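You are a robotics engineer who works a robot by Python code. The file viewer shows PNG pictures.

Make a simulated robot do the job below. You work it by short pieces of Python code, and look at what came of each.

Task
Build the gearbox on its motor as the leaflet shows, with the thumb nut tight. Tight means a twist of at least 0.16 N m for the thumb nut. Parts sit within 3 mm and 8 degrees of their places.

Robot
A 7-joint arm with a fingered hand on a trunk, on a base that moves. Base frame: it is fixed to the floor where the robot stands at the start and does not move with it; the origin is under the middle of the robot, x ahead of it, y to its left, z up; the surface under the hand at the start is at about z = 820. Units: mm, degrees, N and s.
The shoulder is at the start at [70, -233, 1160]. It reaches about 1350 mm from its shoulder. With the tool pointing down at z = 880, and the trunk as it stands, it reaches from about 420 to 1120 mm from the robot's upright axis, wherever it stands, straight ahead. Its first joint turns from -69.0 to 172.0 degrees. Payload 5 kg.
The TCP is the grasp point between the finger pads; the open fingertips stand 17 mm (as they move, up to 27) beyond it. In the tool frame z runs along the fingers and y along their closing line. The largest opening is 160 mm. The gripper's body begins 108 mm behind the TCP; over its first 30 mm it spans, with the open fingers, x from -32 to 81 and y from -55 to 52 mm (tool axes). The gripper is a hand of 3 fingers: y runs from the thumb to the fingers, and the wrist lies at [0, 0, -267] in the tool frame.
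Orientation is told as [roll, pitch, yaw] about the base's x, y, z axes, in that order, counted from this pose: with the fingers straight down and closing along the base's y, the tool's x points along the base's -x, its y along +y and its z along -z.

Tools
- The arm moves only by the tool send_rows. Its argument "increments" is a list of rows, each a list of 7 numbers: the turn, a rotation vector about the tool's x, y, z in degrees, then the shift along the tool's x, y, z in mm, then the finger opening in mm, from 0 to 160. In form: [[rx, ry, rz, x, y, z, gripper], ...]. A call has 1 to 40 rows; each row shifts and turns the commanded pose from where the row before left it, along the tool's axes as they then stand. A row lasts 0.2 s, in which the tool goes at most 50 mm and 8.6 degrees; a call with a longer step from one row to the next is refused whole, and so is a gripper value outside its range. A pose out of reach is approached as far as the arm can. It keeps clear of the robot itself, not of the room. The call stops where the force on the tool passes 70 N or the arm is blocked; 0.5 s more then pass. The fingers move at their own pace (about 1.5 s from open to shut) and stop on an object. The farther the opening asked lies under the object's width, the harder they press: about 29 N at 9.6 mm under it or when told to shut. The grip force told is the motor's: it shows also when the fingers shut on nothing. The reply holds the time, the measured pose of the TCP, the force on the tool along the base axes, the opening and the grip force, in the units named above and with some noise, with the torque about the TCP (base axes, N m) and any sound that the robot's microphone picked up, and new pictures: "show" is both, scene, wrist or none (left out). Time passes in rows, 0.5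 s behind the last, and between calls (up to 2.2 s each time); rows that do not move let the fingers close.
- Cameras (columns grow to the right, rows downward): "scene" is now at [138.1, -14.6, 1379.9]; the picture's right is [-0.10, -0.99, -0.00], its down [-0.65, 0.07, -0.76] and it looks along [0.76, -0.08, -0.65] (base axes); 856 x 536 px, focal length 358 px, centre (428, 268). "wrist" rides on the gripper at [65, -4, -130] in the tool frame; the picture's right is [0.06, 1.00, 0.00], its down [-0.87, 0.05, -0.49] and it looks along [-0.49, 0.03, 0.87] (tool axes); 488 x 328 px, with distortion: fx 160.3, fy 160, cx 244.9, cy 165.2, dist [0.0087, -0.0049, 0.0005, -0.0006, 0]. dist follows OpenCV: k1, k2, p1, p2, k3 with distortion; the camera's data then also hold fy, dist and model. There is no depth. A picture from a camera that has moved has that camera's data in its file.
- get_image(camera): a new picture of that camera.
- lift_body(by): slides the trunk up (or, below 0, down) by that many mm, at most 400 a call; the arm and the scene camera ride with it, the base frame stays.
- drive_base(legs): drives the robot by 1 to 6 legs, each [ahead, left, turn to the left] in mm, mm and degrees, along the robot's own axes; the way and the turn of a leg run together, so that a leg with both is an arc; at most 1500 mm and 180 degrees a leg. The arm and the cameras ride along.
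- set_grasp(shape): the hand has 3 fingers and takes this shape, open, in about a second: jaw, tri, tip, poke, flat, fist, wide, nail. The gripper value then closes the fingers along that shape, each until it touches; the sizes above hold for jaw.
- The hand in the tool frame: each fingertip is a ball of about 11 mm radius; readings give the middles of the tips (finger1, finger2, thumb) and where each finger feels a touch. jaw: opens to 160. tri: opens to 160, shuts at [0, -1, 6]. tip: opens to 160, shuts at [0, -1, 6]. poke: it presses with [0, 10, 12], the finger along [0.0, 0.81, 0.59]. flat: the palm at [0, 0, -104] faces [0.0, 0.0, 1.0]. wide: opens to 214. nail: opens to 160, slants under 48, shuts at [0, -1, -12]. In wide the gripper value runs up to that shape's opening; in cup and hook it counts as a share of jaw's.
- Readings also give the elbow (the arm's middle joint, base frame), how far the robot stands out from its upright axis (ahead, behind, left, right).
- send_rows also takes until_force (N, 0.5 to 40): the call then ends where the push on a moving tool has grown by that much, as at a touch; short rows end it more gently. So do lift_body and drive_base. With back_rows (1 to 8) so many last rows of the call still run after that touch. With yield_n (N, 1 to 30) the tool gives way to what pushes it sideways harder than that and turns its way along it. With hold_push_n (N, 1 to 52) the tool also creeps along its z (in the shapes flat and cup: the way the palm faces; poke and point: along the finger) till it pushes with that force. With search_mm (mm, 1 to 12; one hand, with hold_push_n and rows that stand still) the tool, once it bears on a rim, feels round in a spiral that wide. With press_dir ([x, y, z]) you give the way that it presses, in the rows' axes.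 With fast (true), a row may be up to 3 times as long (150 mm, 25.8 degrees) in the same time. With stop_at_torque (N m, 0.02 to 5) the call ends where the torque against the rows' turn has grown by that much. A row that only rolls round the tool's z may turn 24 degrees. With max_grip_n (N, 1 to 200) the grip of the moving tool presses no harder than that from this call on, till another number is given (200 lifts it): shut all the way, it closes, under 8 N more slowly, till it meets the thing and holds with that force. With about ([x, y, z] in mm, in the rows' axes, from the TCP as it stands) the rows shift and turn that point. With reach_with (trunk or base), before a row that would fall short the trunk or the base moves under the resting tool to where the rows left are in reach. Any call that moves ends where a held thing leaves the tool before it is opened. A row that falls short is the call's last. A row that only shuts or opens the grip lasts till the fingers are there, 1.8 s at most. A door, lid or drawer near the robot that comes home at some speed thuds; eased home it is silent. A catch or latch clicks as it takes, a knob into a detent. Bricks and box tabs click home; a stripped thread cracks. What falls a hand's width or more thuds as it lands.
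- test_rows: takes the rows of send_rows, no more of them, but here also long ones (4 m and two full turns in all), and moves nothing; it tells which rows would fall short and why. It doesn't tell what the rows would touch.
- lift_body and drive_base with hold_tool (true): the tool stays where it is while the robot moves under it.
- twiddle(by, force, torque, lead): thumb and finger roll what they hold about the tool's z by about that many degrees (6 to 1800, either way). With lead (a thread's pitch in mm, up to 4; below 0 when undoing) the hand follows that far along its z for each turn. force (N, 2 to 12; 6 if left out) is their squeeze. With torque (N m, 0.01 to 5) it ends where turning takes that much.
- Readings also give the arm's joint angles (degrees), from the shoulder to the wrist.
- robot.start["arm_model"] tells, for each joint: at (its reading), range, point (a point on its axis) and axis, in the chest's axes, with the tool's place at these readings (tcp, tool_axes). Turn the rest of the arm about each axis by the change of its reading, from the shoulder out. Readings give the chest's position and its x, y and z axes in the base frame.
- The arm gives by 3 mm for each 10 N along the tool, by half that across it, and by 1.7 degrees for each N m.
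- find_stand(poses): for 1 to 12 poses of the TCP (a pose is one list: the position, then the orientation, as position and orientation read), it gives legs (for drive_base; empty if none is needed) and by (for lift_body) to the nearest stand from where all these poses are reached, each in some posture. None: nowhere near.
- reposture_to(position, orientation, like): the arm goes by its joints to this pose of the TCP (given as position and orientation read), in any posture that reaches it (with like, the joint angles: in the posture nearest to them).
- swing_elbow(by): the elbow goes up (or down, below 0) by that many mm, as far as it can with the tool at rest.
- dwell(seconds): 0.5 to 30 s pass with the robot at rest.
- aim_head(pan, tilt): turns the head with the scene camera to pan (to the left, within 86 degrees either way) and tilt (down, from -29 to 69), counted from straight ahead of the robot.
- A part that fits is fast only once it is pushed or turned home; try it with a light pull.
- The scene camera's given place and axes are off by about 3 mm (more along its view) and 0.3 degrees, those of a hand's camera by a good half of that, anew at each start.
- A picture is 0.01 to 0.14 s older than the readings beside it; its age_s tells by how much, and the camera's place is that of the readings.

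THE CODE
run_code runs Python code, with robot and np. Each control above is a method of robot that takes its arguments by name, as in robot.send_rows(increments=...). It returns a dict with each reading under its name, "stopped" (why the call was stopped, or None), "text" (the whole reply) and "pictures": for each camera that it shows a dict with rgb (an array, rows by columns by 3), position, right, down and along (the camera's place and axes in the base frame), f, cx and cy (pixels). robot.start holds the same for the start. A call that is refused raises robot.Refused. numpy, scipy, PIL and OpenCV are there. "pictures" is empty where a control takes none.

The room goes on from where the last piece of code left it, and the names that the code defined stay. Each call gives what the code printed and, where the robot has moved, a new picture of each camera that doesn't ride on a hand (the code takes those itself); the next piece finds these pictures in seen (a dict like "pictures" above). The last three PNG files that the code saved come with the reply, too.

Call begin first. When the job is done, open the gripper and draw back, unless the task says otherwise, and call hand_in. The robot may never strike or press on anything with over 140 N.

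Request:
begin()

```text
The code runs in /workdir/runs/start0.
time_s: 0.0
position: [604.3, -342.8, 1189.1]
orientation: [0.1, 0.1, 0.0]
contact_force: [0.2, 0.5, -0.4]
torque: [0.01, -0.02, 0.0]
opening: 160.0
gripper_force: 0.2
shape: jaw
fingertips: [[15.2, 90.5, 6.9], [-15.8, 90.3, 7.0], [0.5, -92.5, 5.0]]
joint angles: [-11.3, 146.4, 26.2, 116.3, -62.2, 49.3, 59.0]
elbow: [194.9, -530.8, 1622.4]
trunk travel left (down, up): [-550.0, 390.0]
robot x, y, heading: [-0.2, 0.1, 0.2]
stands out: [670.0, 280.0, 280.0, 634.0]
chest position: [3.1, -4.8, 1158.8]
chest axes: [[1.0, 0.0, -0.0028], [0.0, 1.0, 0.0041], [0.0028, -0.0041, 1.0]]
head pan, tilt: [-6.0, 40.3]
at 0 s; pictures: scene
```

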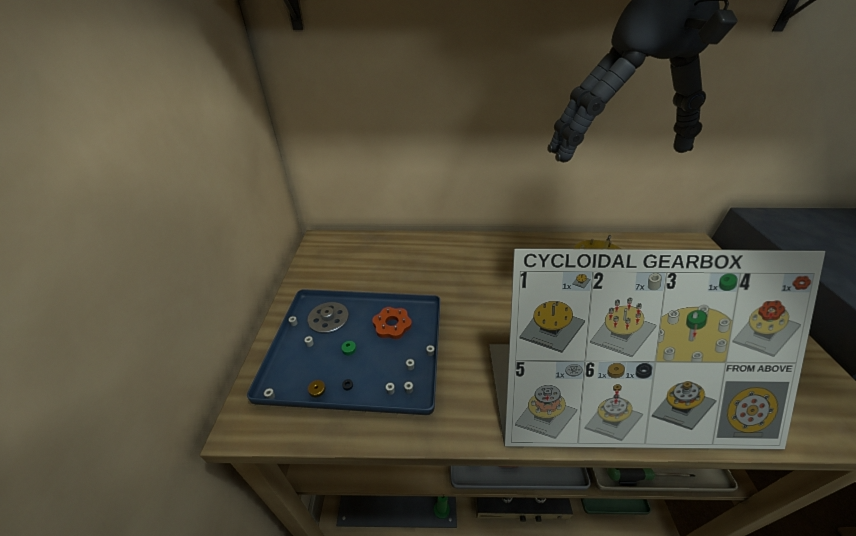

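```python
from PIL import Image
import cv2, os, json
print(robot.start.keys())
print({k:v for k,v in robot.start.items() if k not in('pictures','text')})
p=robot.start['pictures']['scene']
print({k:v for k,v in p.items() if k!='rgb'})
def crop(p,x0,y0,x1,y1,s,name):
    im=Image.fromarray(p['rgb'] if isinstance(p,dict) else p).crop((x0,y0,x1,y1)).resize((int((x1-x0)*s),int((y1-y0)*s)),Image.LANCZOS); im.save(name)
crop(p,495,230,835,460,4,'a.png')
crop(p,235,275,455,425,5,'b.png')
w=robot.get_image(camera='wrist')
print(w.keys())
Image.fromarray(w['pictures']['wrist']['rgb']).resize((976,656),Image.LANCZOS).save('c.png')
```

```text
dict_keys(['stopped', 'text', 'time_s', 'position', 'orientation', 'contact_force', 'torque', 'opening', 'gripper_force', 'shape', 'fingertips', 'joint angles', 'elbow', 'trunk travel left (down, up)', 'robot x, y, heading', 'stands out', 'chest position', 'chest axes', 'head pan, tilt', 'pictures', 'arm_model'])
{'stopped': None, 'time_s': 0.0, 'position': [604.3, -342.8, 1189.1], 'orientation': [0.1, 0.1, 0.0], 'contact_force': [0.2, 0.5, -0.4], 'torque': [0.01, -0.02, 0.0], 'opening': 160.0, 'gripper_force': 0.2, 'shape': 'jaw', 'fingertips': [[15.2, 90.5, 6.9], [-15.8, 90.3, 7.0], [0.5, -92.5, 5.0]], 'joint angles': [-11.3, 146.4, 26.2, 116.3, -62.2, 49.3, 59.0], 'elbow': [194.9, -530.8, 1622.4], 'trunk travel left (down, up)': [-550.0, 390.0], 'robot x, y, heading': [-0.2, 0.1, 0.2], 'stands out': [670.0, 280.0, 280.0, 634.0], 'chest position': [3.1, -4.8, 1158.8], 'chest axes': [[1.0, 0.0, -0.0028], [0.0, 1.0, 0.0041], [0.0028, -0.0041, 1.0]], 'head pan, tilt': [-6.0, 40.3], 'arm_model': {'at': [-11.27, 146.41, 26.17, 116.27, -62.21, 49.35, 58.97], 'range': [[-66.0, 170.0], [-23.0, 147.0], [-147.0, 147.0], [2.0, 144.0], [-84.0, 84.0],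 [-115.0, 115.0], [-172.0, 172.0]], 'point': [[66.8, -140.5, 1.3], [66.8, -228.4, 1.7], [93.8, -321.1, 139.8], [191.9, -523.4, 464.5], [535.5, -292.7, 364.0], [597.0, -330.1, 303.2], [597.3, -330.5, 248.2]], 'axis': [[0.0, -1.0, 0.0041], [-0.9813, 0.0008, 0.1927], [0.1605, -0.5499, 0.8197], [-0.3371, 0.75, 0.5691], [0.5546, -0.3303, 0.7638], [0.5159, 0.8566, -0.0041], [0.0046, -0.0076, -1.0]], 'slides': [False, False, False, False, False, False, False], 'tcp': [598.3, -332.1, 36.5], 'tool_axes': [[-1.0, 0.0005, -0.0046], [0.0005, 1.0, -0.0076], [0.0046, -0.0076, -1.0]]}}
{'position': array([ 138.1,  -14.6, 1379.9]), 'right': array([-0.1048, -0.9945, -0.0038]), 'down': array([-0.6458,  0.071 , -0.7602]), 'along': array([ 0.7563, -0.0772, -0.6496]), 'f': 357.7, 'cx': 428.0, 'cy': 268.0, 'age_s': 0.098}
dict_keys(['stopped', 'text', 'taken', 'pictures'])
at 0 s; pictures: a.png, b.png, c.png
```

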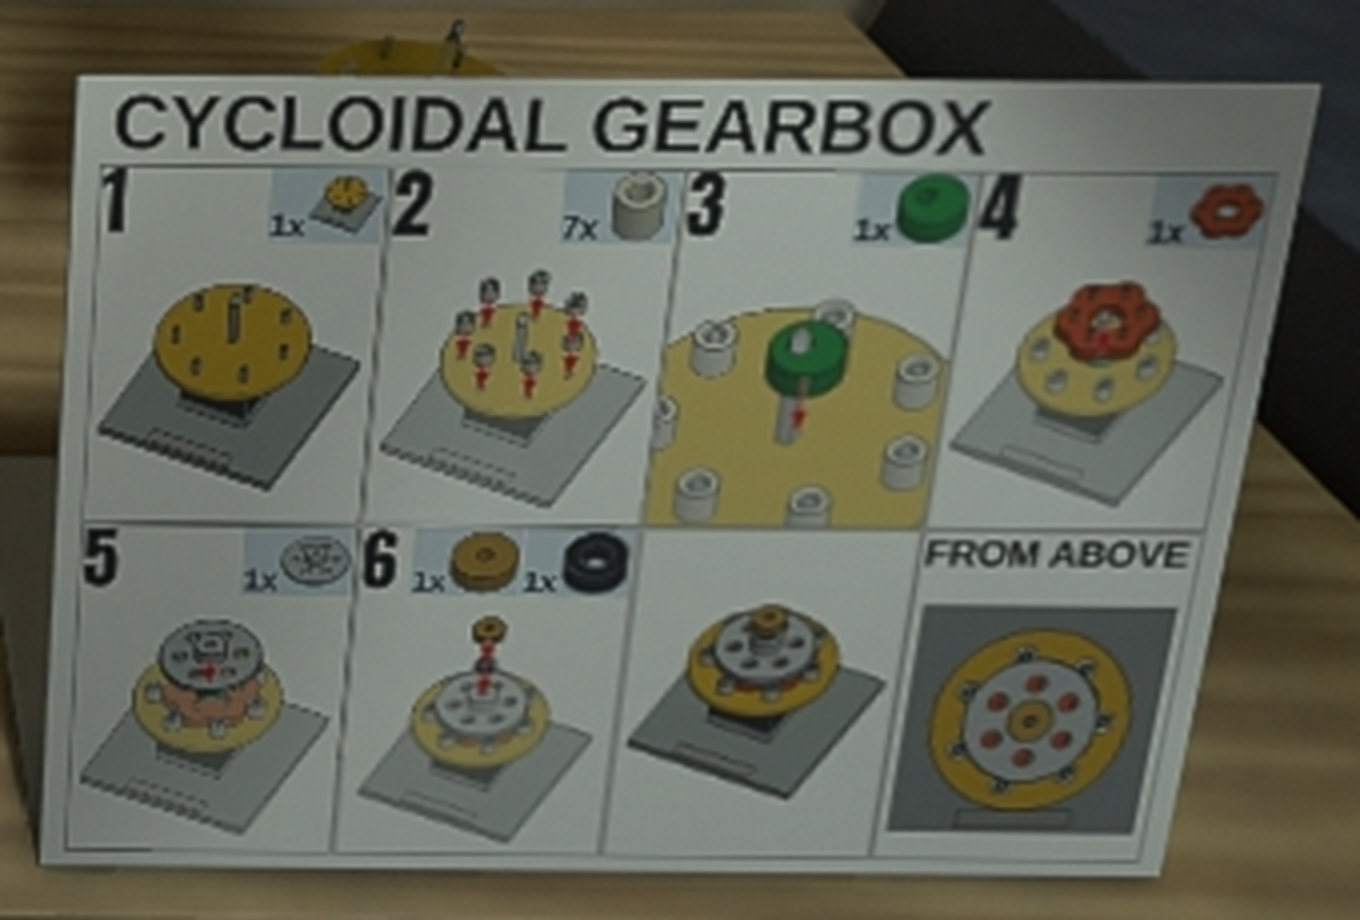

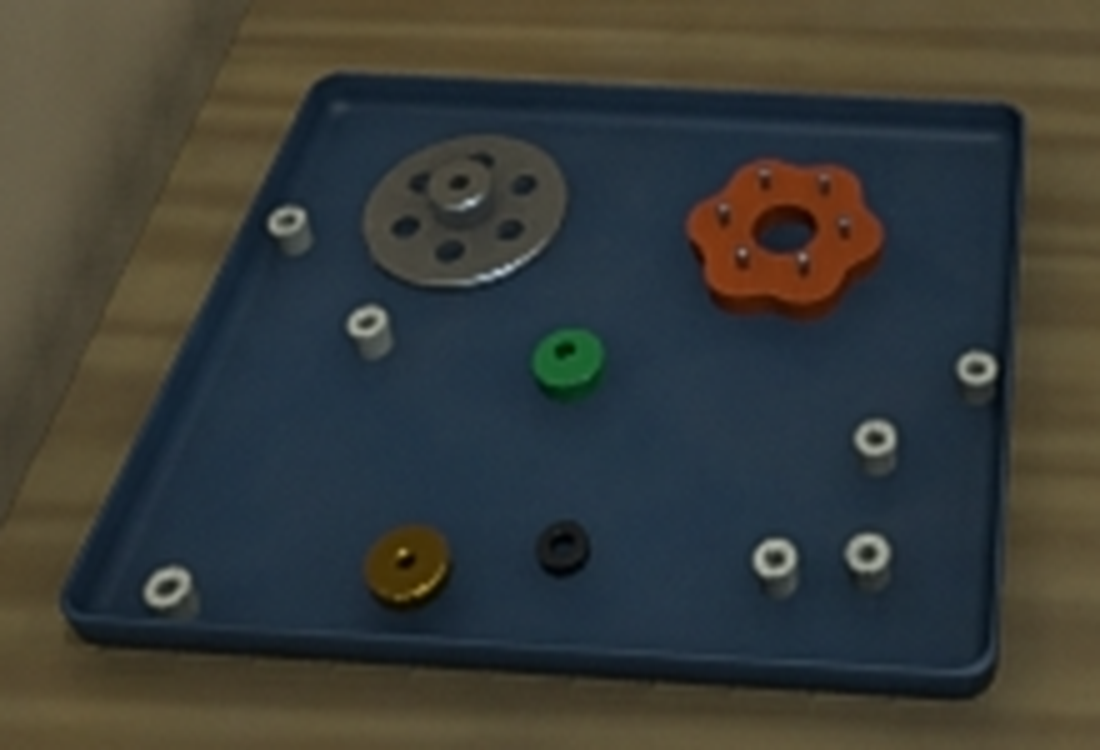

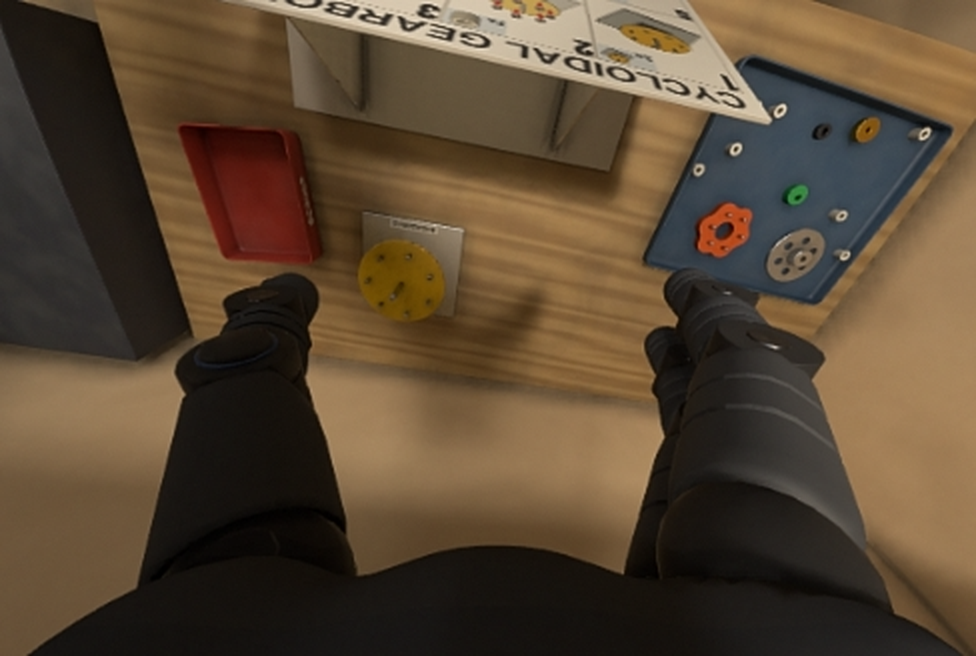

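```python
import time
from scipy.spatial.transform import Rotation as Rot
R0=np.diag([-1.,1,-1])
def Rof(o): return Rot.from_euler('xyz',o,degrees=True).as_matrix()@R0
def ori(R): return Rot.from_matrix(R@R0.T).as_euler('xyz',degrees=True)
def ray(p,u,v):
    if 'dist' in p and p['dist'] is not None:
        K=np.array([[p['f'],0,p['cx']],[0,p.get('fy',p['f']),p['cy']],[0,0,1]])
        x,y=cv2.undistortPoints(np.array([[[u,v]]],float),K,np.array(p['dist'],float))[0,0]
    else: x,y=(u-p['cx'])/p['f'],(v-p['cy'])/p['f']
    d=np.array(p['along'])+x*np.array(p['right'])+y*np.array(p['down'])
    return np.array(p['position'],float),d/np.linalg.norm(d)
def onz(p,u,v,z):
    o,d=ray(p,u,v); return o+d*(z-o[2])/d[2]
def proj(p,P):
    P=np.atleast_2d(np.array(P,float))-np.array(p['position'])
    c=np.stack([P@p['right'],P@p['down'],P@p['along']],1)
    x,y=c[:,0]/c[:,2],c[:,1]/c[:,2]
    if 'dist' in p:
        k1,k2,p1,p2,k3=p['dist']; r2=x*x+y*y; f=1+k1*r2+k2*r2*r2+k3*r2**3
        x,y=x*f+2*p1*x*y+p2*(r2+2*x*x),y*f+p1*(r2+2*y*y)+2*p2*x*y
    return np.stack([p['f']*x+p['cx'],p.get('fy',p['f'])*y+p['cy']],1).squeeze()
def tri(obs):
    A=np.zeros((3,3));b=np.zeros(3)
    for p,u,v in obs:
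        o,d=ray(p,u,v);M=np.eye(3)-np.outer(d,d);A+=M;b+=M@o
    X=np.linalg.solve(A,b)
    return X,[np.round(proj(p,X)-[u,v],2) for p,u,v in obs]
np.set_printoptions(precision=2,suppress=True)
S0=p; W0=w['pictures']['wrist']
print({k:v for k,v in W0.items() if k!='rgb'})
print(w['text'],w['taken'])
for n,uv in dict(lb=(505,445),rb=(785,448),tfl=(202,456),tbl=(305,231),tbr=(712,235),tray1=(247,400),tray2=(435,413),tray3=(440,296),tray4=(299,290)).items(): print(n,onz(S0,*uv,820))
print('leaf top left',tri([(S0,514,249),(W0,385,62)]))
print('shaft top',tri([(S0,609,236),(W0,195,148)]))
print('cam',tri([(S0,348.5,346),(W0,398.5,97.5)]))
print('disc',tri([(S0,392,321),(W0,362.5,115.5)]))
for n,uv in dict(a=(145,9),b=(147,53),c=(305,85),d=(317,48),m1=(181,106),m2=(232,114),m3=(227,158),r1=(90,63),r2=(160,130),wall=(200,188)).items(): print(n,onz(W0,*uv,820))
```

```text
{'position': array([ 538.7, -347. , 1320. ]), 'right': array([-0.06,  1.  , -0.  ]), 'down': array([0.87, 0.05, 0.49]), 'along': array([ 0.49,  0.03, -0.87]), 'f': 160.3, 'cx': 244.9, 'cy': 165.2, 'fy': 160.0, 'dist': array([ 0.01, -0.  ,  0.  , -0.  ,  0.  ]), 'model': 'radial', 'age_s': 0.116}
taken 
lb [ 363.99 -154.3   820.  ]
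rb [ 314.69 -573.47  820.  ]
tfl [396.51 300.16 820.  ]
tbl [982.52 238.42 820.  ]
tbr [ 842.36 -854.08  820.  ]
tray1 [482.54 258.19 820.  ]
tray2 [425.97 -54.28 820.  ]
tray3 [692.47 -97.5  820.  ]
tray4 [745.85 215.67 820.  ]
leaf top left (array([ 513.43, -171.83, 1080.44]), [array([0.17, 0.11]), array([0.18, 0.17])])
shaft top (array([ 712.86, -462.49,  937.23]), [array([1.85, 0.59]), array([1.19, 0.94])])
cam (array([567.63,  91.79, 830.08]), [array([0.54, 0.64]), array([0.44, 0.42])])
disc (array([621.88,   9.3 , 830.37]), [array([0.09, 0.1 ]), array([0.08, 0.08])])
a [ 419.94 -584.99  820.  ]
b [ 505.1  -599.98  820.  ]
c [ 552.14 -178.26  820.  ]
d [ 467.49 -168.56  820.  ]
m1 [ 630.   -530.59  820.  ]
m2 [ 643.5  -379.69  820.  ]
m3 [ 794.16 -393.74  820.  ]
r1 [ 536.22 -754.43  820.  ]
r2 [ 707.51 -606.67  820.  ]
wall [ 931.47 -497.32  820.  ]
at 0 s; pictures: none, as the robot has not moved
```

```python
r=robot.aim_head(pan=-10,tilt=0); Su=r['pictures']['scene']; Image.fromarray(Su['rgb']).save('a.png')
r=robot.aim_head(pan=-60,tilt=35); Sr=r['pictures']['scene']; Image.fromarray(Sr['rgb']).save('b.png')
r=robot.aim_head(pan=-47,tilt=45); Sl=r['pictures']['scene']; crop(Sl,200,60,680,440,3,'c.png')
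print(r['text'])
```

```text
time_s: 4.2
position: [603.9, -343.0, 1188.9]
orientation: [0.2, 0.1, 0.0]
contact_force: [-0.4, 0.3, 0.2]
torque: [0.0, 0.01, 0.02]
opening: 160.0
gripper_force: 0.1
shape: jaw
fingertips: [[15.2, 90.5, 6.9], [-15.8, 90.3, 7.0], [0.5, -92.5, 5.0]]
joint angles: [-11.3, 146.4, 26.1, 116.3, -62.2, 49.4, 58.9]
elbow: [194.9, -530.8, 1622.4]
trunk travel left (down, up): [-550.0, 390.0]
robot x, y, heading: [-0.2, 0.1, 0.2]
stands out: [670.0, 280.0, 280.0, 634.0]
chest position: [3.1, -4.8, 1158.8]
chest axes: [[1.0, 0.0, -0.0028], [0.0, 1.0, 0.0042], [0.0028, -0.0042, 1.0]]
head pan, tilt: [-47.0, 44.9]
at 4 s; pictures: scene, a.png, b.png, c.png
```

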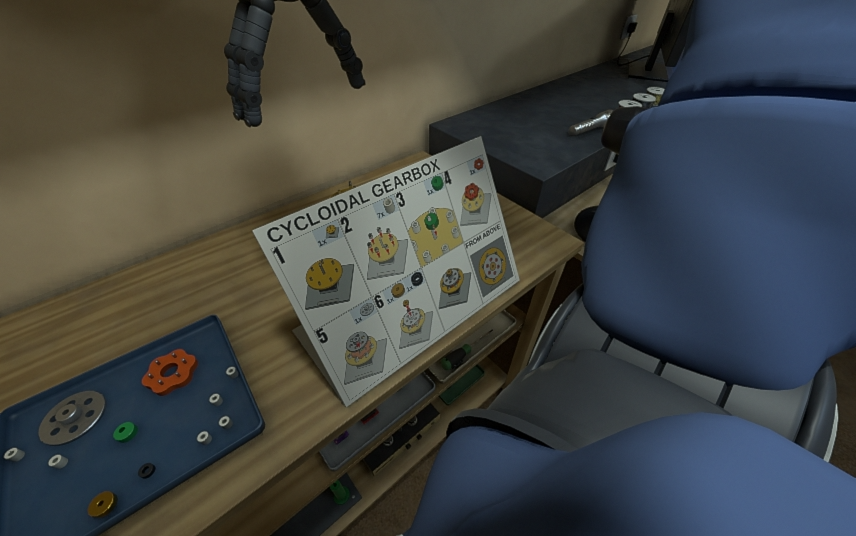

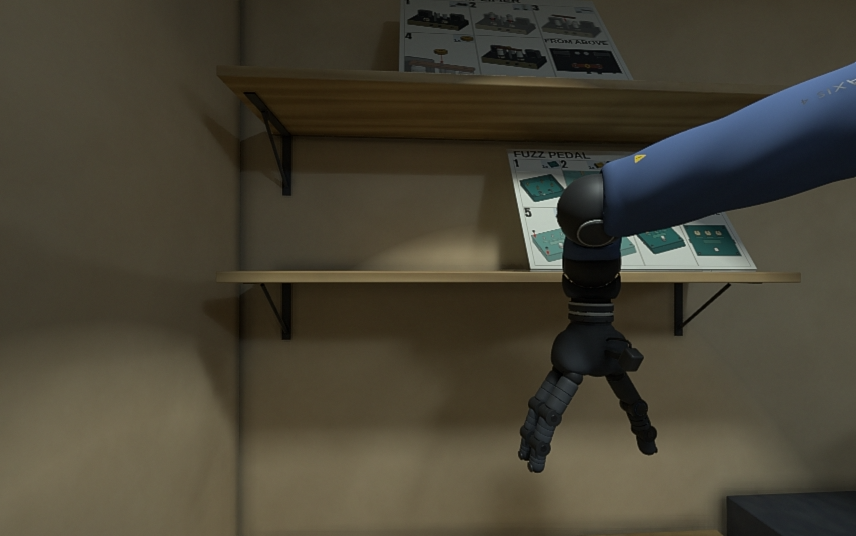

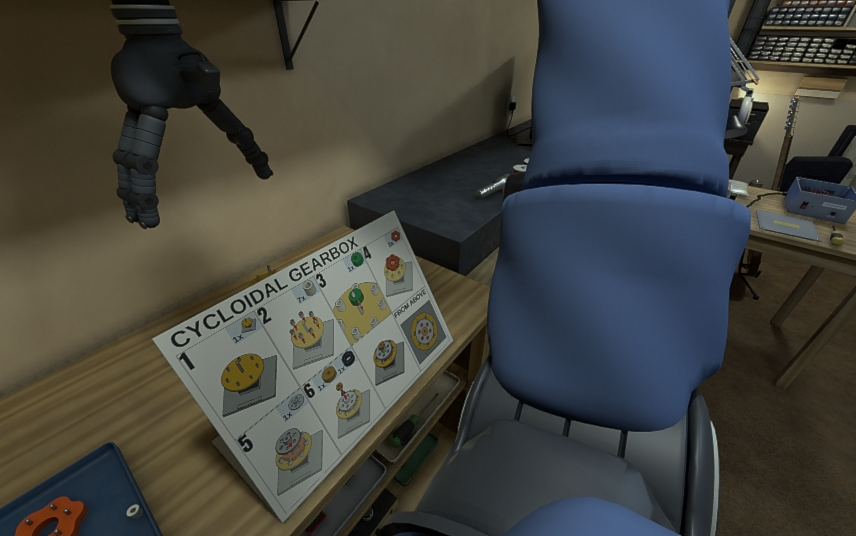

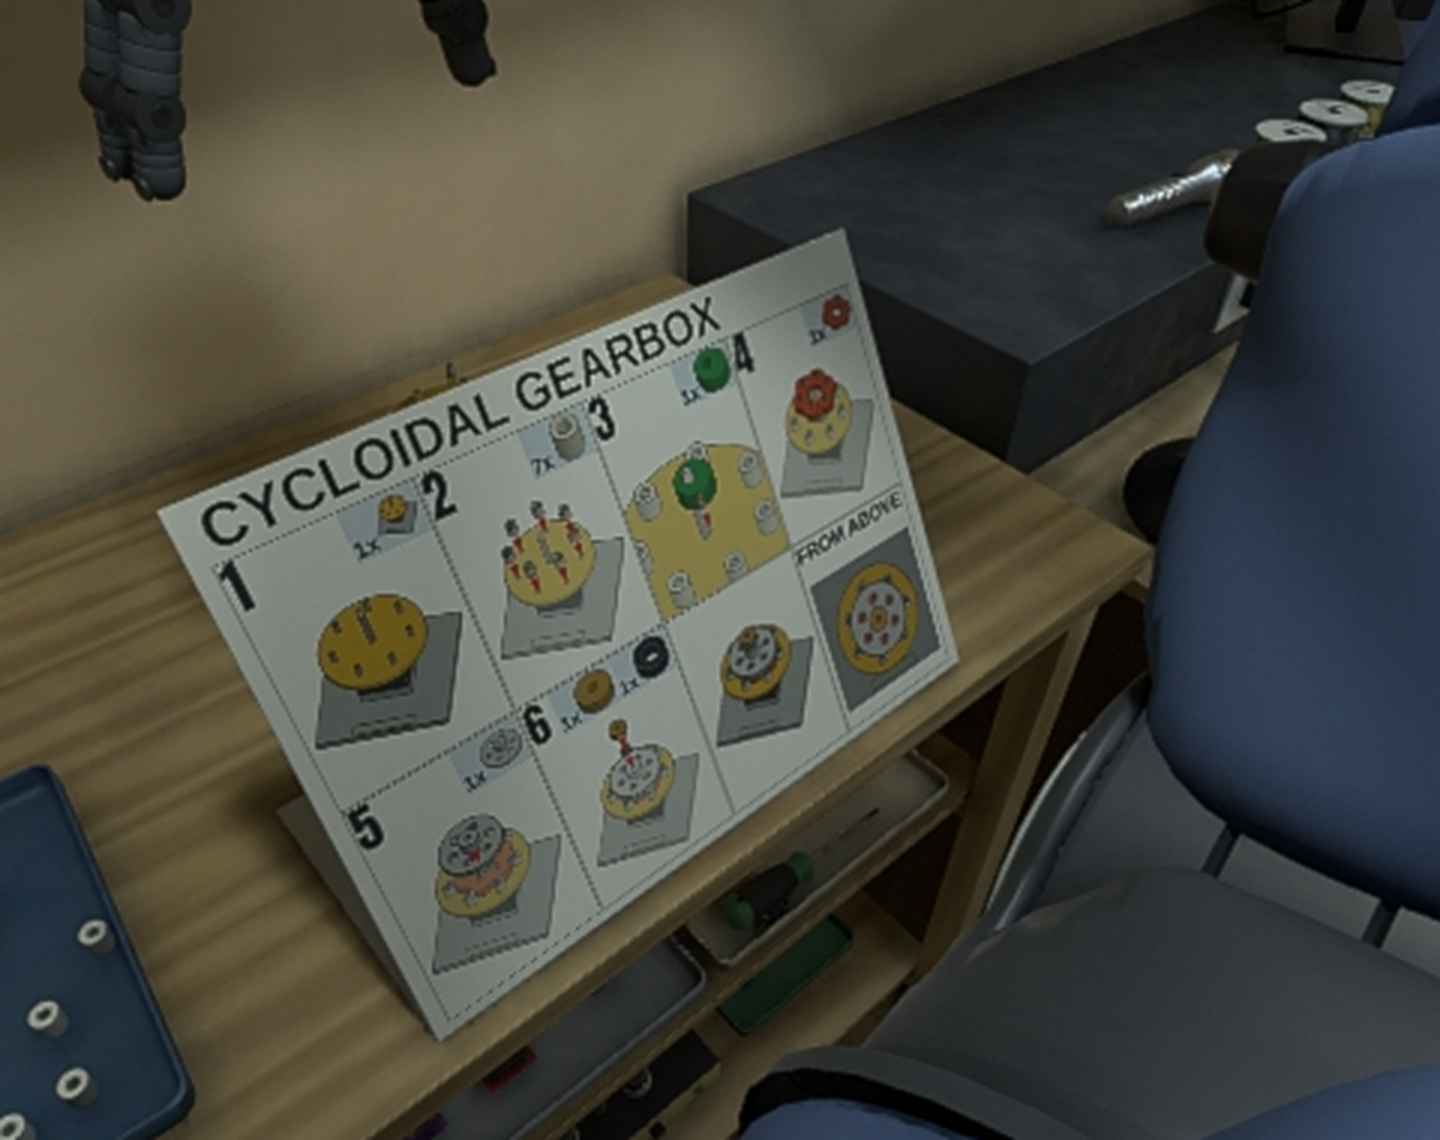

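```python
robot.aim_head(pan=-10,tilt=0)
r=robot.lift_body(by=120); print(r['text'])
r=robot.aim_head(pan=-10,tilt=5); Su2=r['pictures']['scene']; Image.fromarray(Su2['rgb']).save('a.png')
r=robot.aim_head(pan=15,tilt=45); Sl2=r['pictures']['scene']
crop(Su,190,240,330,360,6,'b.png');crop(Su2,190,260,330,380,6,'c.png')
```

```text
time_s: 7.8
position: [605.9, -341.4, 1308.9]
orientation: [0.2, 0.1, 0.0]
contact_force: [0.4, -0.1, 0.6]
torque: [-0.02, 0.02, -0.04]
opening: 160.0
gripper_force: 0.0
shape: jaw
fingertips: [[15.2, 90.5, 6.9], [-15.8, 90.3, 7.0], [0.5, -92.5, 5.0]]
joint angles: [-11.3, 146.4, 26.2, 116.2, -62.2, 49.5, 58.9]
elbow: [197.6, -529.9, 1741.0]
trunk travel left (down, up): [-670.0, 270.0]
robot x, y, heading: [-0.2, 0.1, 0.2]
stands out: [671.0, 280.0, 280.0, 635.0]
chest position: [3.3, -5.5, 1278.6]
chest axes: [[1.0, 0.0, -0.0028], [0.0, 1.0, 0.0043], [0.0028, -0.0043, 1.0]]
head pan, tilt: [-10.1, -0.1]
at 10 s; pictures: scene, a.png, b.png, c.png
```

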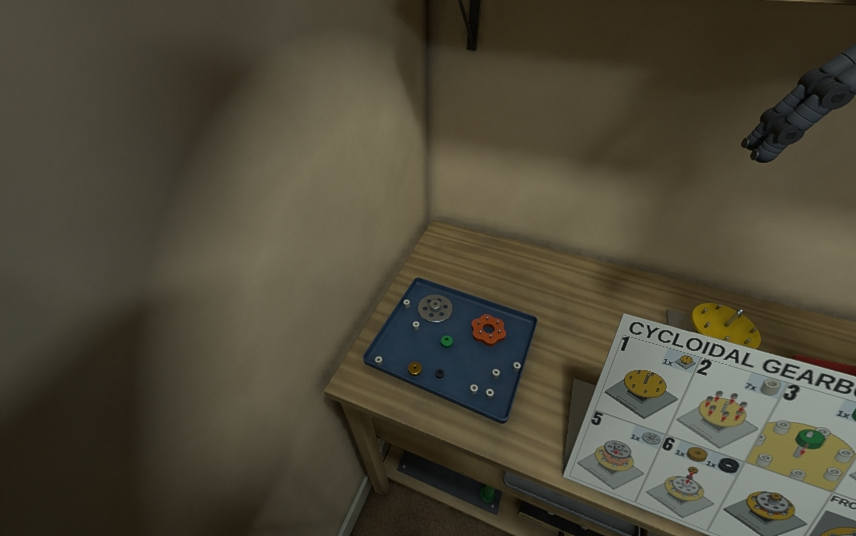

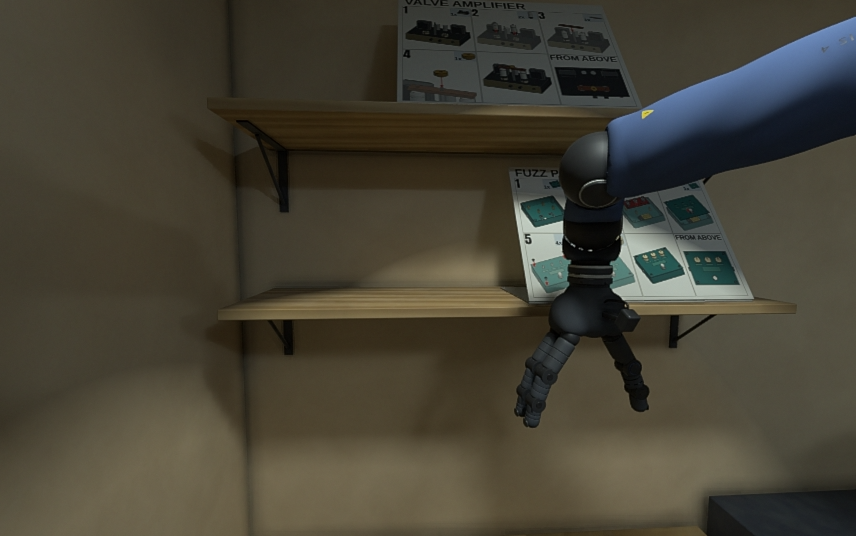

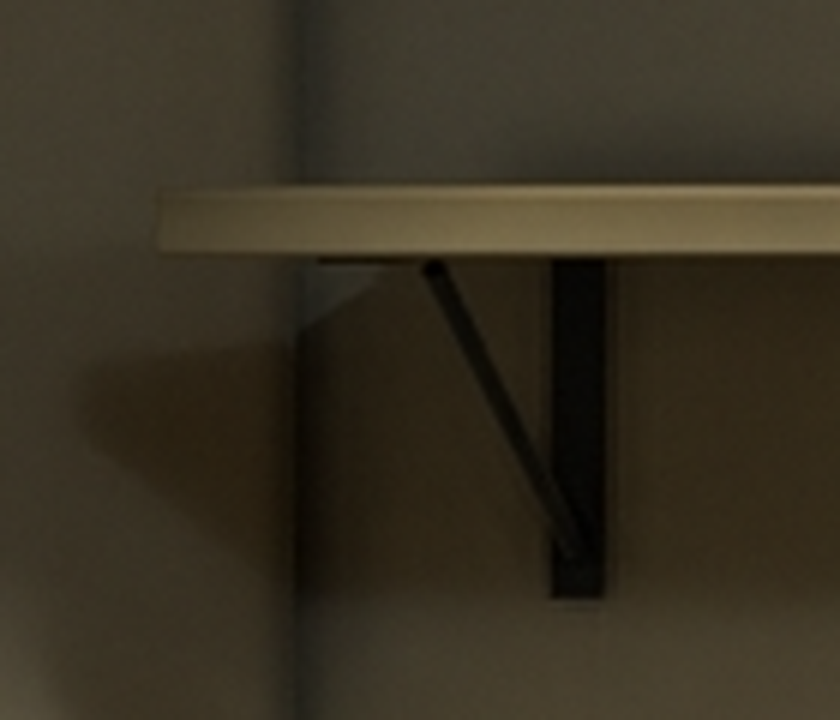

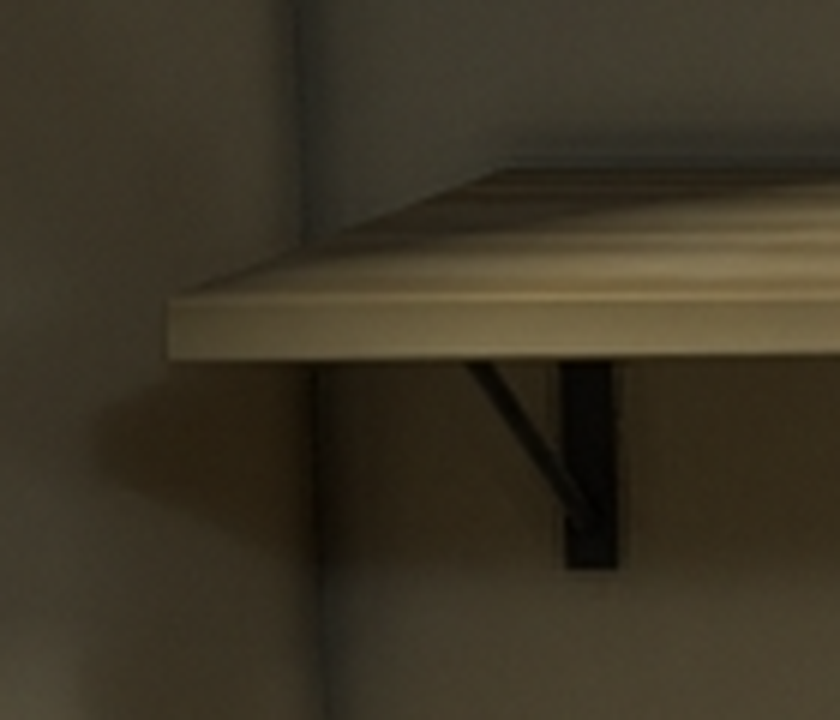

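```python
print('shelf L',tri([(Su,190+158/6,240+252/6),(Su2,190+168/6,260+360/6)]))
print('shelf R',tri([(Su,801,282),(Su2,796,313)]))
print('bracket',tri([(Su,190+578/6,240+598/6),(Su2,190+592/6,260+570/6)]))
print('bracket R',tri([(Su,678,336),(Su2,673,348)]))
for uv in [(406.5,302),(378.5,359),(416,324),(517,365.5),(496,372),(474,387.5),(490,392)]: print(onz(Sl2,*uv,836))
print(onz(Sl2,324,392,820),onz(Sl2,432,222,820))
r=robot.lift_body(by=-120)
robot.aim_head(pan=-33,tilt=18)
ims=[];ims2=[]
for sh in ['tip','nail']:
    r=robot.set_grasp(shape=sh)
    for g in [60,25,0]:
        r=robot.send_rows(increments=[[0,0,0,0,0,0,g]]*2,show='both',max_grip_n=8)
        print(sh,g,r['opening'],r['fingertips'],r['gripper_force'])
        ims.append(r['pictures']['wrist']['rgb']); ims2.append(r['pictures']['scene']['rgb'][130:330,330:530])
Image.fromarray(np.vstack([np.hstack(ims[:3]),np.hstack(ims[3:])])).save('a.png')
Image.fromarray(np.vstack([np.hstack(ims2[:3]),np.hstack(ims2[3:])])).resize((1500,1000),Image.LANCZOS).save('b.png')
print(r['text'])
```

```text
shelf L (array([ 760.77,  211.41, 1421.97]), [array([-0.29,  0.02]), array([ 0.32, -0.04])])
shelf R (array([ 650.25, -780.03, 1415.78]), [array([0.04, 0.02]), array([-0.09,  0.01])])
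bracket (array([1000.63,  155.75, 1280.43]), [array([-0.22,  0.03]), array([ 0.25, -0.03])])
bracket R (array([ 900.91, -779.4 , 1273.02]), [array([0.41, 0.04]), array([-0.43, -0.04])])
[639.85 206.82 836.  ]
[480.08 217.26 836.  ]
[584.64 167.19 836.  ]
[538.33 -60.46 836.  ]
[512.92 -21.1  836.  ]
[469.04  15.88 836.  ]
[467.88 -15.41 836.  ]
[391.94 300.38 820.  ] [971.25 230.52 820.  ]
tip 60 60.2 [[14.8, 40.6, 6.1], [-14.6, 40.9, 6.4], [-0.3, -43.8, 5.9]] 0.1
tip 25 26.9 [[15.6, 22.5, 6.2], [-14.7, 23.3, 5.1], [0.5, -24.2, 4.0]] 0.0
tip 0 0.2 [[14.9, 6.2, 4.8], [-15.6, 6.1, 4.9], [0.5, -7.2, 3.0]] 7.7
nail 60 61.1 [[14.2, 41.1, -1.3], [-15.2, 41.2, -1.6], [0.4, -42.3, -4.2]] 0.0
nail 25 25.0 [[15.7, 23.4, -11.0], [-15.1, 23.3, -10.5], [-0.2, -25.5, -12.8]] 0.2
nail 0 0.0 [[14.7, 3.9, -13.1], [-15.0, 3.6, -13.2], [0.3, -9.4, -15.1]] 7.7
time_s: 27.8
position: [603.1, -340.7, 1190.9]
orientation: [0.2, 0.1, 0.0]
contact_force: [0.6, -0.3, -0.5]
mean force: [-0.08, -0.1, 0.06]
torque: [-0.01, -0.01, 0.0]
opening: 0.0
gripper_force: 7.7
shape: nail
fingertips: [[14.7, 3.9, -13.1], [-15.0, 3.6, -13.2], [0.3, -9.4, -15.1]]
joint angles: [-11.3, 146.3, 26.3, 116.5, -62.1, 49.3, 59.2]
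elbow: [198.9, -529.8, 1622.6]
joints allow a turn about the tool's z of: [110.0, -230.0]
trunk travel left (down, up): [-550.0, 390.0]
robot x, y, heading: [-0.2, 0.1, 0.2]
stands out: [669.0, 280.0, 280.0, 635.0]
chest position: [3.8, -4.9, 1162.2]
chest axes: [[1.0, 0.0, -0.0028], [0.0, 1.0, 0.0041], [0.0028, -0.0041, 1.0]]
head pan, tilt: [-33.0, 18.1]
at 28 s; pictures: scene, a.png, b.png
```

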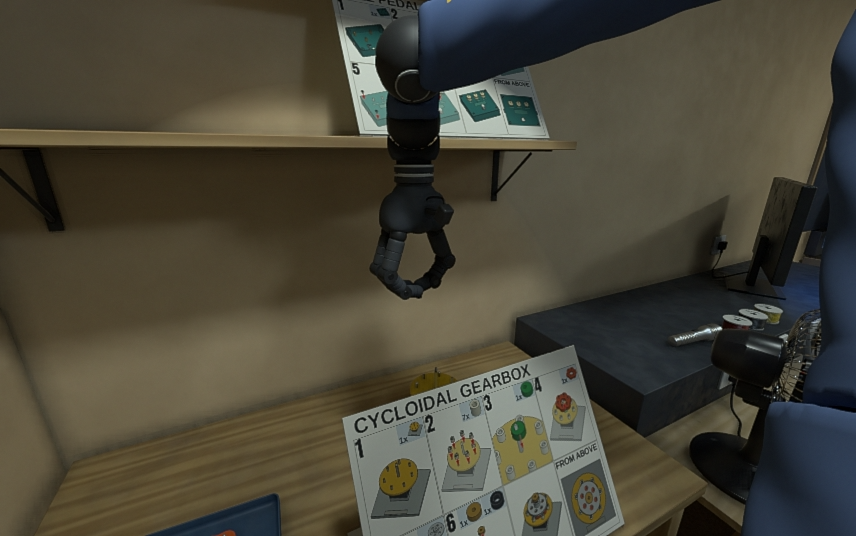

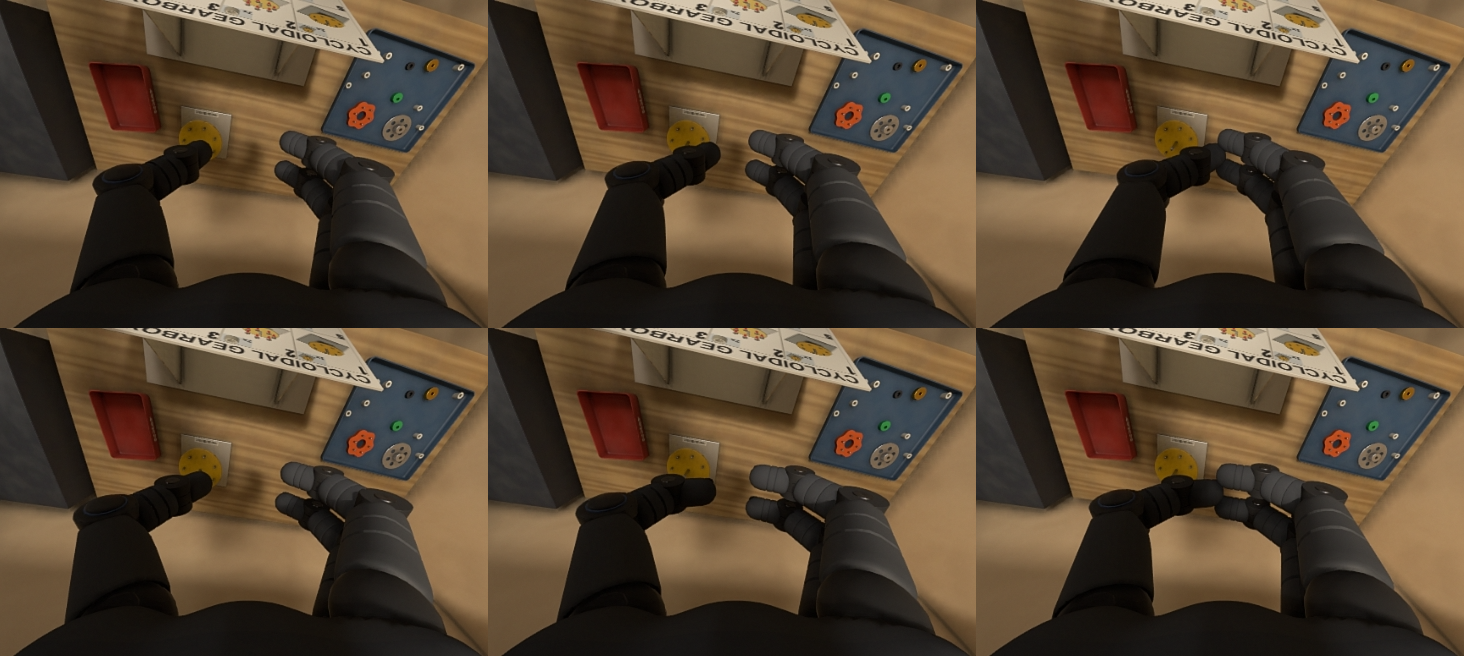

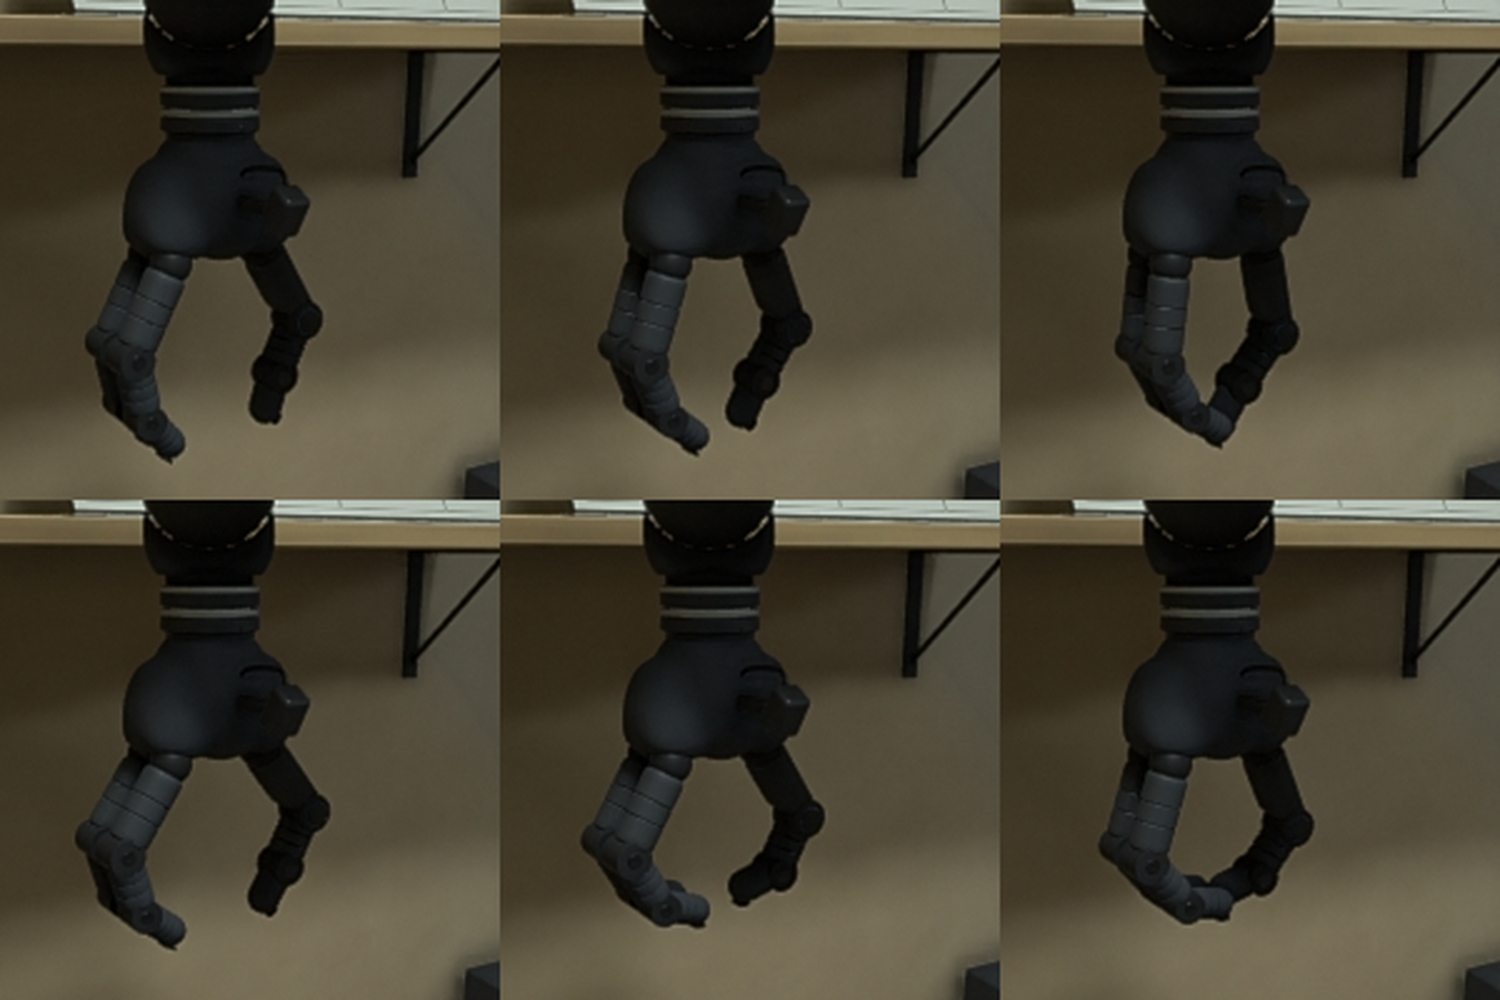

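```python
st={'r':r,'g':0}
def upd(r):
    if 'position' in r: st['r']=r
    return r
def pos(): return np.array(st['r']['position'],float)
def Rcur(): return Rof(st['r']['orientation'])
def brief(r=None):
    r=r or st['r']
    ks=['position','orientation','contact_force','mean force','torque','opening','gripper_force','fingertips','elbow','stopped']
    s=' | '.join(f"{k[:6]}={r[k]}" for k in ks if k in r and r[k] is not None)
    known=['time_s','position','orientation','contact_force','torque','opening','gripper_force','shape','fingertips','joint angles','elbow','trunk travel','robot x','stands out','chest','head pan','mean force','joints allow']
    ex=[l for l in r['text'].split('\n') if not any(l.startswith(k) for k in known)]
    print(s, ex if ex else '')
def mkrows(P0,Ra,P1,Rb,g,step=30,astep=7,n=None):
    rv=Rot.from_matrix(Ra.T@Rb).as_rotvec(degrees=True)
    d=np.array(P1,float)-P0
    n=n or int(max(1,np.ceil(np.linalg.norm(d)/step),np.ceil(np.linalg.norm(rv)/astep)))
    rows=[];R=Ra.copy()
    for i in range(n):
        rows.append([*map(float,rv/n),*map(float,R.T@(d/n)),float(g)])
        R=R@Rot.from_rotvec(rv/n,degrees=True).as_matrix()
    return rows
def send(rows,**k):
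    st['g']=rows[-1][6]
    return upd(robot.send_rows(increments=rows,**k))
def go(P=None,o=None,g=None,step=30,astep=7,settle=1,**k):
    g=st['g'] if g is None else g
    P=pos() if P is None else np.array(P,float)
    Rb=Rcur() if o is None else (Rof(o) if np.ndim(o)==1 else o)
    rows=mkrows(pos(),Rcur(),P,Rb,g,step,astep)+[[0,0,0,0,0,0,float(g)]]*settle
    while rows:
        r=send(rows[:40],**k); rows=rows[40:]
        if r['stopped']: print('STOPPED',r['stopped']);break
    return r
def still(n=2,g=None,**k):
    return send([[0,0,0,0,0,0,float(st['g'] if g is None else g)]]*n,**k)
def wimg(n=1):
    ps=[robot.get_image(camera='wrist')['pictures']['wrist'] for i in range(n)]
    p=dict(ps[-1]); p['f32']=np.mean([q['rgb'].astype(np.float32) for q in ps],0); p['rgb']=np.clip(p['f32']+.5,0,255).astype(np.uint8)
    p['allpos']=np.array([q['position'] for q in ps]); p['position']=p['allpos'].mean(0)
    for k in ['right','down','along']: p[k]=np.mean([q[k] for q in ps],0)
    p['tcp']=pos();p['R']=Rcur()
    return p
def save(p,name,s=2.5): Image.fromarray(p['rgb']).resize((int(p['rgb'].shape[1]*s),int(p['rgb'].shape[0]*s)),Image.BICUBIC).save(name)
upd(robot.set_grasp(shape='tip')); st['g']=160
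go([604,-343,1040],[0,0,0]); brief()
go([700,-440,1020],[0,0,0]); brief()
W1=wimg(4); save(W1,'a.png'); print(W1['allpos'], W1['right'],W1['along'])
print(st['r']['joint angles'])
```

```text
positi=[603.9, -344.3, 1038.5] | orient=[-0.2, 0.0, -0.2] | contac=[-1.3, 0.4, -0.1] | torque=[-0.03, 0.01, 0.0] | openin=159.7 | grippe=0.0 | finger=[[15.4, 91.0, 6.4], [-15.1, 90.5, 6.5], [-0.3, -91.9, 4.7]] | elbow=[276.1, -610.4, 1523.1] 
STOPPED stopped in row 6: the arm was blocked (forearm on something outside); the commanded pose is now the measured one
positi=[679.4, -427.8, 1013.8] | orient=[0.3, 0.6, 0.0] | contac=[-0.5, 0.5, 0.6] | torque=[-0.02, 0.01, 0.01] | openin=159.6 | grippe=0.2 | finger=[[15.4, 91.0, 6.4], [-15.1, 90.5, 6.5], [-0.3, -91.9, 4.7]] | elbow=[303.5, -616.9, 1500.0] | stoppe=stopped in row 6: the arm was blocked (forearm on something outside); the commanded pose is now the measured one ['the forearm leant on something, up to 29 N', 'stops so far: 1', 'stopped in row 6: the arm was blocked (forearm on something outside); the commanded pose is now the measured one']
[[ 615.1 -432.  1144.8]
 [ 615.1 -432.  1144.8]
 [ 615.1 -432.  1144.8]
 [ 615.1 -432.  1144.8]] [-0.06  1.    0.  ] [ 0.48  0.03 -0.88]
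[-29.8, 135.3, 28.5, 111.6, -65.1, 31.5, 51.6]
at 33 s; pictures: scene, a.png
```

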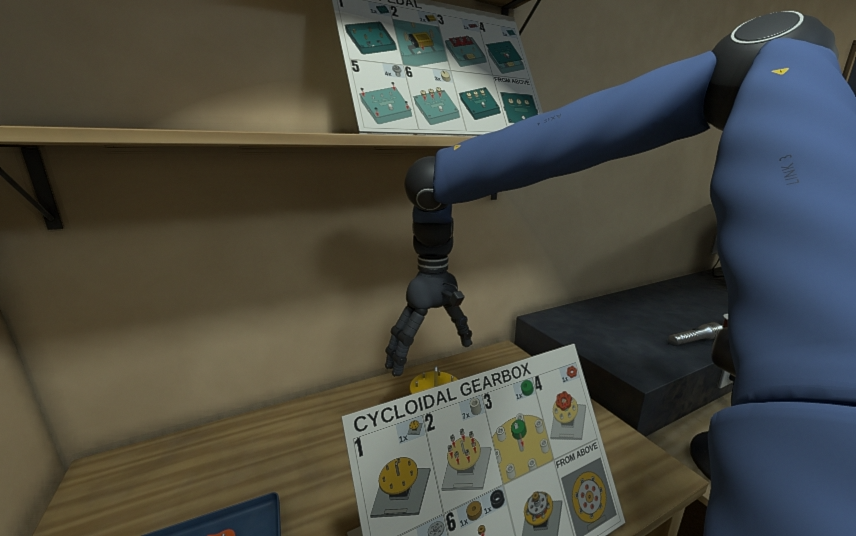

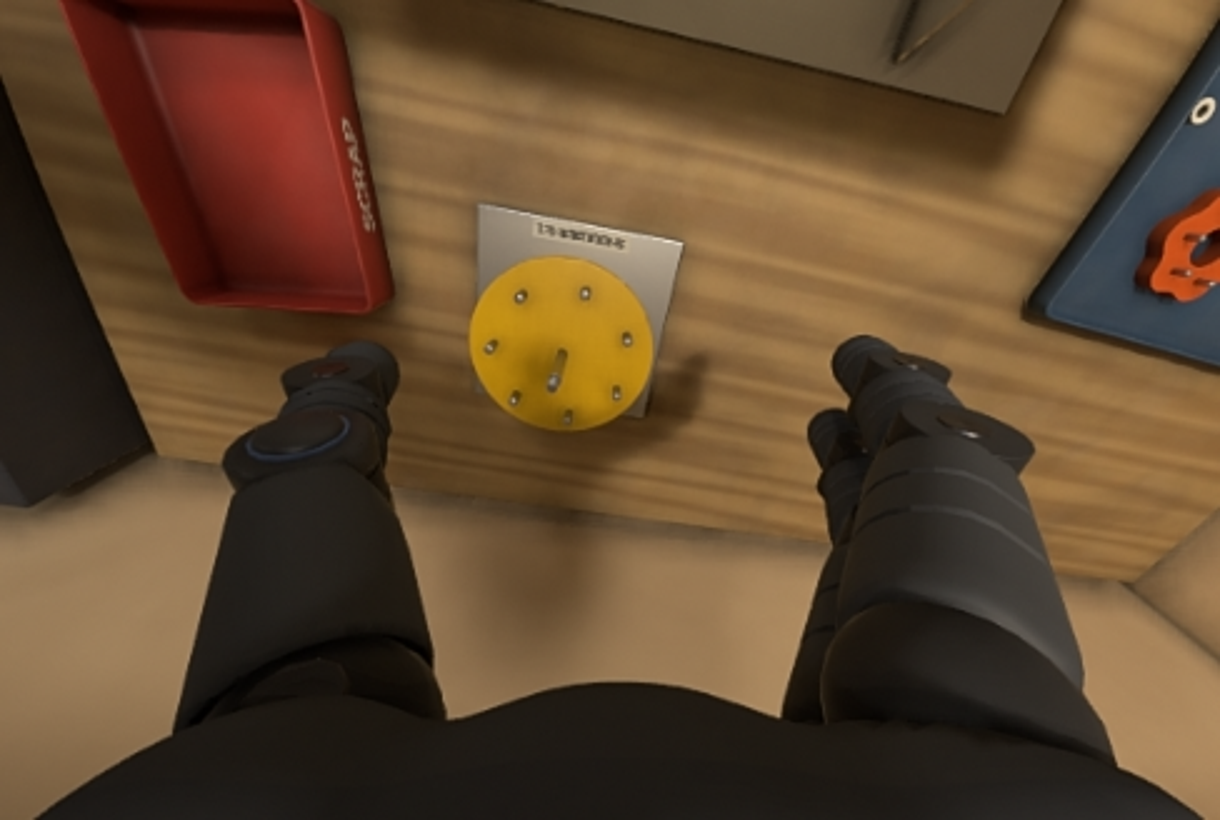

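```python
rc=st['r']
AM=robot.start['arm_model']
def fk(q,r=None):
    r=r or st['r']
    pts=[np.array(x,float) for x in AM['point']]+[np.array(AM['tcp'],float)]
    axs=[np.array(a,float)/np.linalg.norm(a) for a in AM['axis']]
    T=np.array(AM['tool_axes'],float).T
    for i in range(7):
        Rr=Rot.from_rotvec(axs[i]*(q[i]-AM['at'][i]),degrees=True).as_matrix()
        for j in range(i+1,8): pts[j]=pts[i]+Rr@(pts[j]-pts[i])
        for j in range(i+1,7): axs[j]=Rr@axs[j]
        T=Rr@T
    C=np.array(r['chest axes']).T; c=np.array(r['chest position'])
    return np.array([c+C@x for x in pts]),C@T
pts,T=fk(rc['joint angles'],rc); print(pts, rc['position'],rc['elbow'])
go([670,-428,985],[0,0,0]); brief()
S=robot.get_image(camera='scene')['pictures']['scene']
pts,T=fk(st['r']['joint angles']); print(pts)
im=cv2.resize(S['rgb'],None,fx=2,fy=2,interpolation=cv2.INTER_CUBIC)
for q in proj(S,pts[3:]): cv2.circle(im,(int(q[0]*2),int(q[1]*2)),4,(255,0,0),-1)
for q in proj(S,[[760.8,211.4,1422],[650,-780,1416],[690,-420,1418]]): cv2.circle(im,(int(q[0]*2),int(q[1]*2)),4,(0,255,0),-1)
Image.fromarray(im).save('a.png')
print(st['r']['text'])
```

```text
[[  70.42 -145.99 1159.7 ]
 [  70.44 -233.89 1159.67]
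 [ 129.96 -352.53 1263.49]
 [ 304.   -616.41 1500.24]
 [ 640.55 -392.48 1366.12]
 [ 678.76 -423.08 1285.61]
 [ 678.56 -423.05 1230.61]
 [ 677.63 -422.99 1018.9 ]] [679.4, -427.8, 1013.8] [303.5, -616.9, 1500.0]
positi=[670.7, -427.1, 985.5] | orient=[-0.1, 0.1, 0.1] | contac=[0.3, -0.7, -0.4] | torque=[0.0, -0.01, 0.02] | openin=159.6 | grippe=0.1 | finger=[[15.4, 91.0, 6.4], [-15.1, 90.5, 6.5], [-0.3, -91.9, 4.7]] | elbow=[304.4, -622.6, 1489.7] ['stops so far: 1']
[[  70.7  -145.81 1159.61]
 [  70.72 -233.71 1159.6 ]
 [ 130.84 -355.02 1259.92]
 [ 306.35 -625.64 1487.83]
 [ 631.53 -394.32 1339.06]
 [ 667.34 -421.45 1256.24]
 [ 667.38 -421.7  1201.23]
 [ 667.41 -422.69  989.52]]
time_s: 33.7
position: [670.7, -427.1, 985.5]
orientation: [-0.1, 0.1, 0.1]
contact_force: [0.3, -0.7, -0.4]
torque: [0.0, -0.01, 0.02]
opening: 159.6
gripper_force: 0.1
shape: tip
fingertips: [[15.4, 91.0, 6.4], [-15.1, 90.5, 6.5], [-0.3, -91.9, 4.7]]
joint angles: [-30.9, 134.0, 28.0, 114.1, -63.7, 28.3, 53.3]
elbow: [304.4, -622.6, 1489.7]
joints allow a turn about the tool's z of: [120.0, -230.0]
trunk travel left (down, up): [-550.0, 390.0]
robot x, y, heading: [-0.2, 0.1, 0.2]
stands out: [735.0, 280.0, 280.0, 734.0]
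chest position: [3.9, -5.3, 1159.2]
chest axes: [[1.0, 0.0, -0.0034], [0.0, 1.0, 0.0047], [0.0034, -0.0047, 1.0]]
head pan, tilt: [-33.0, 18.1]
stops so far: 1
at 34 s; pictures: scene, a.png
```

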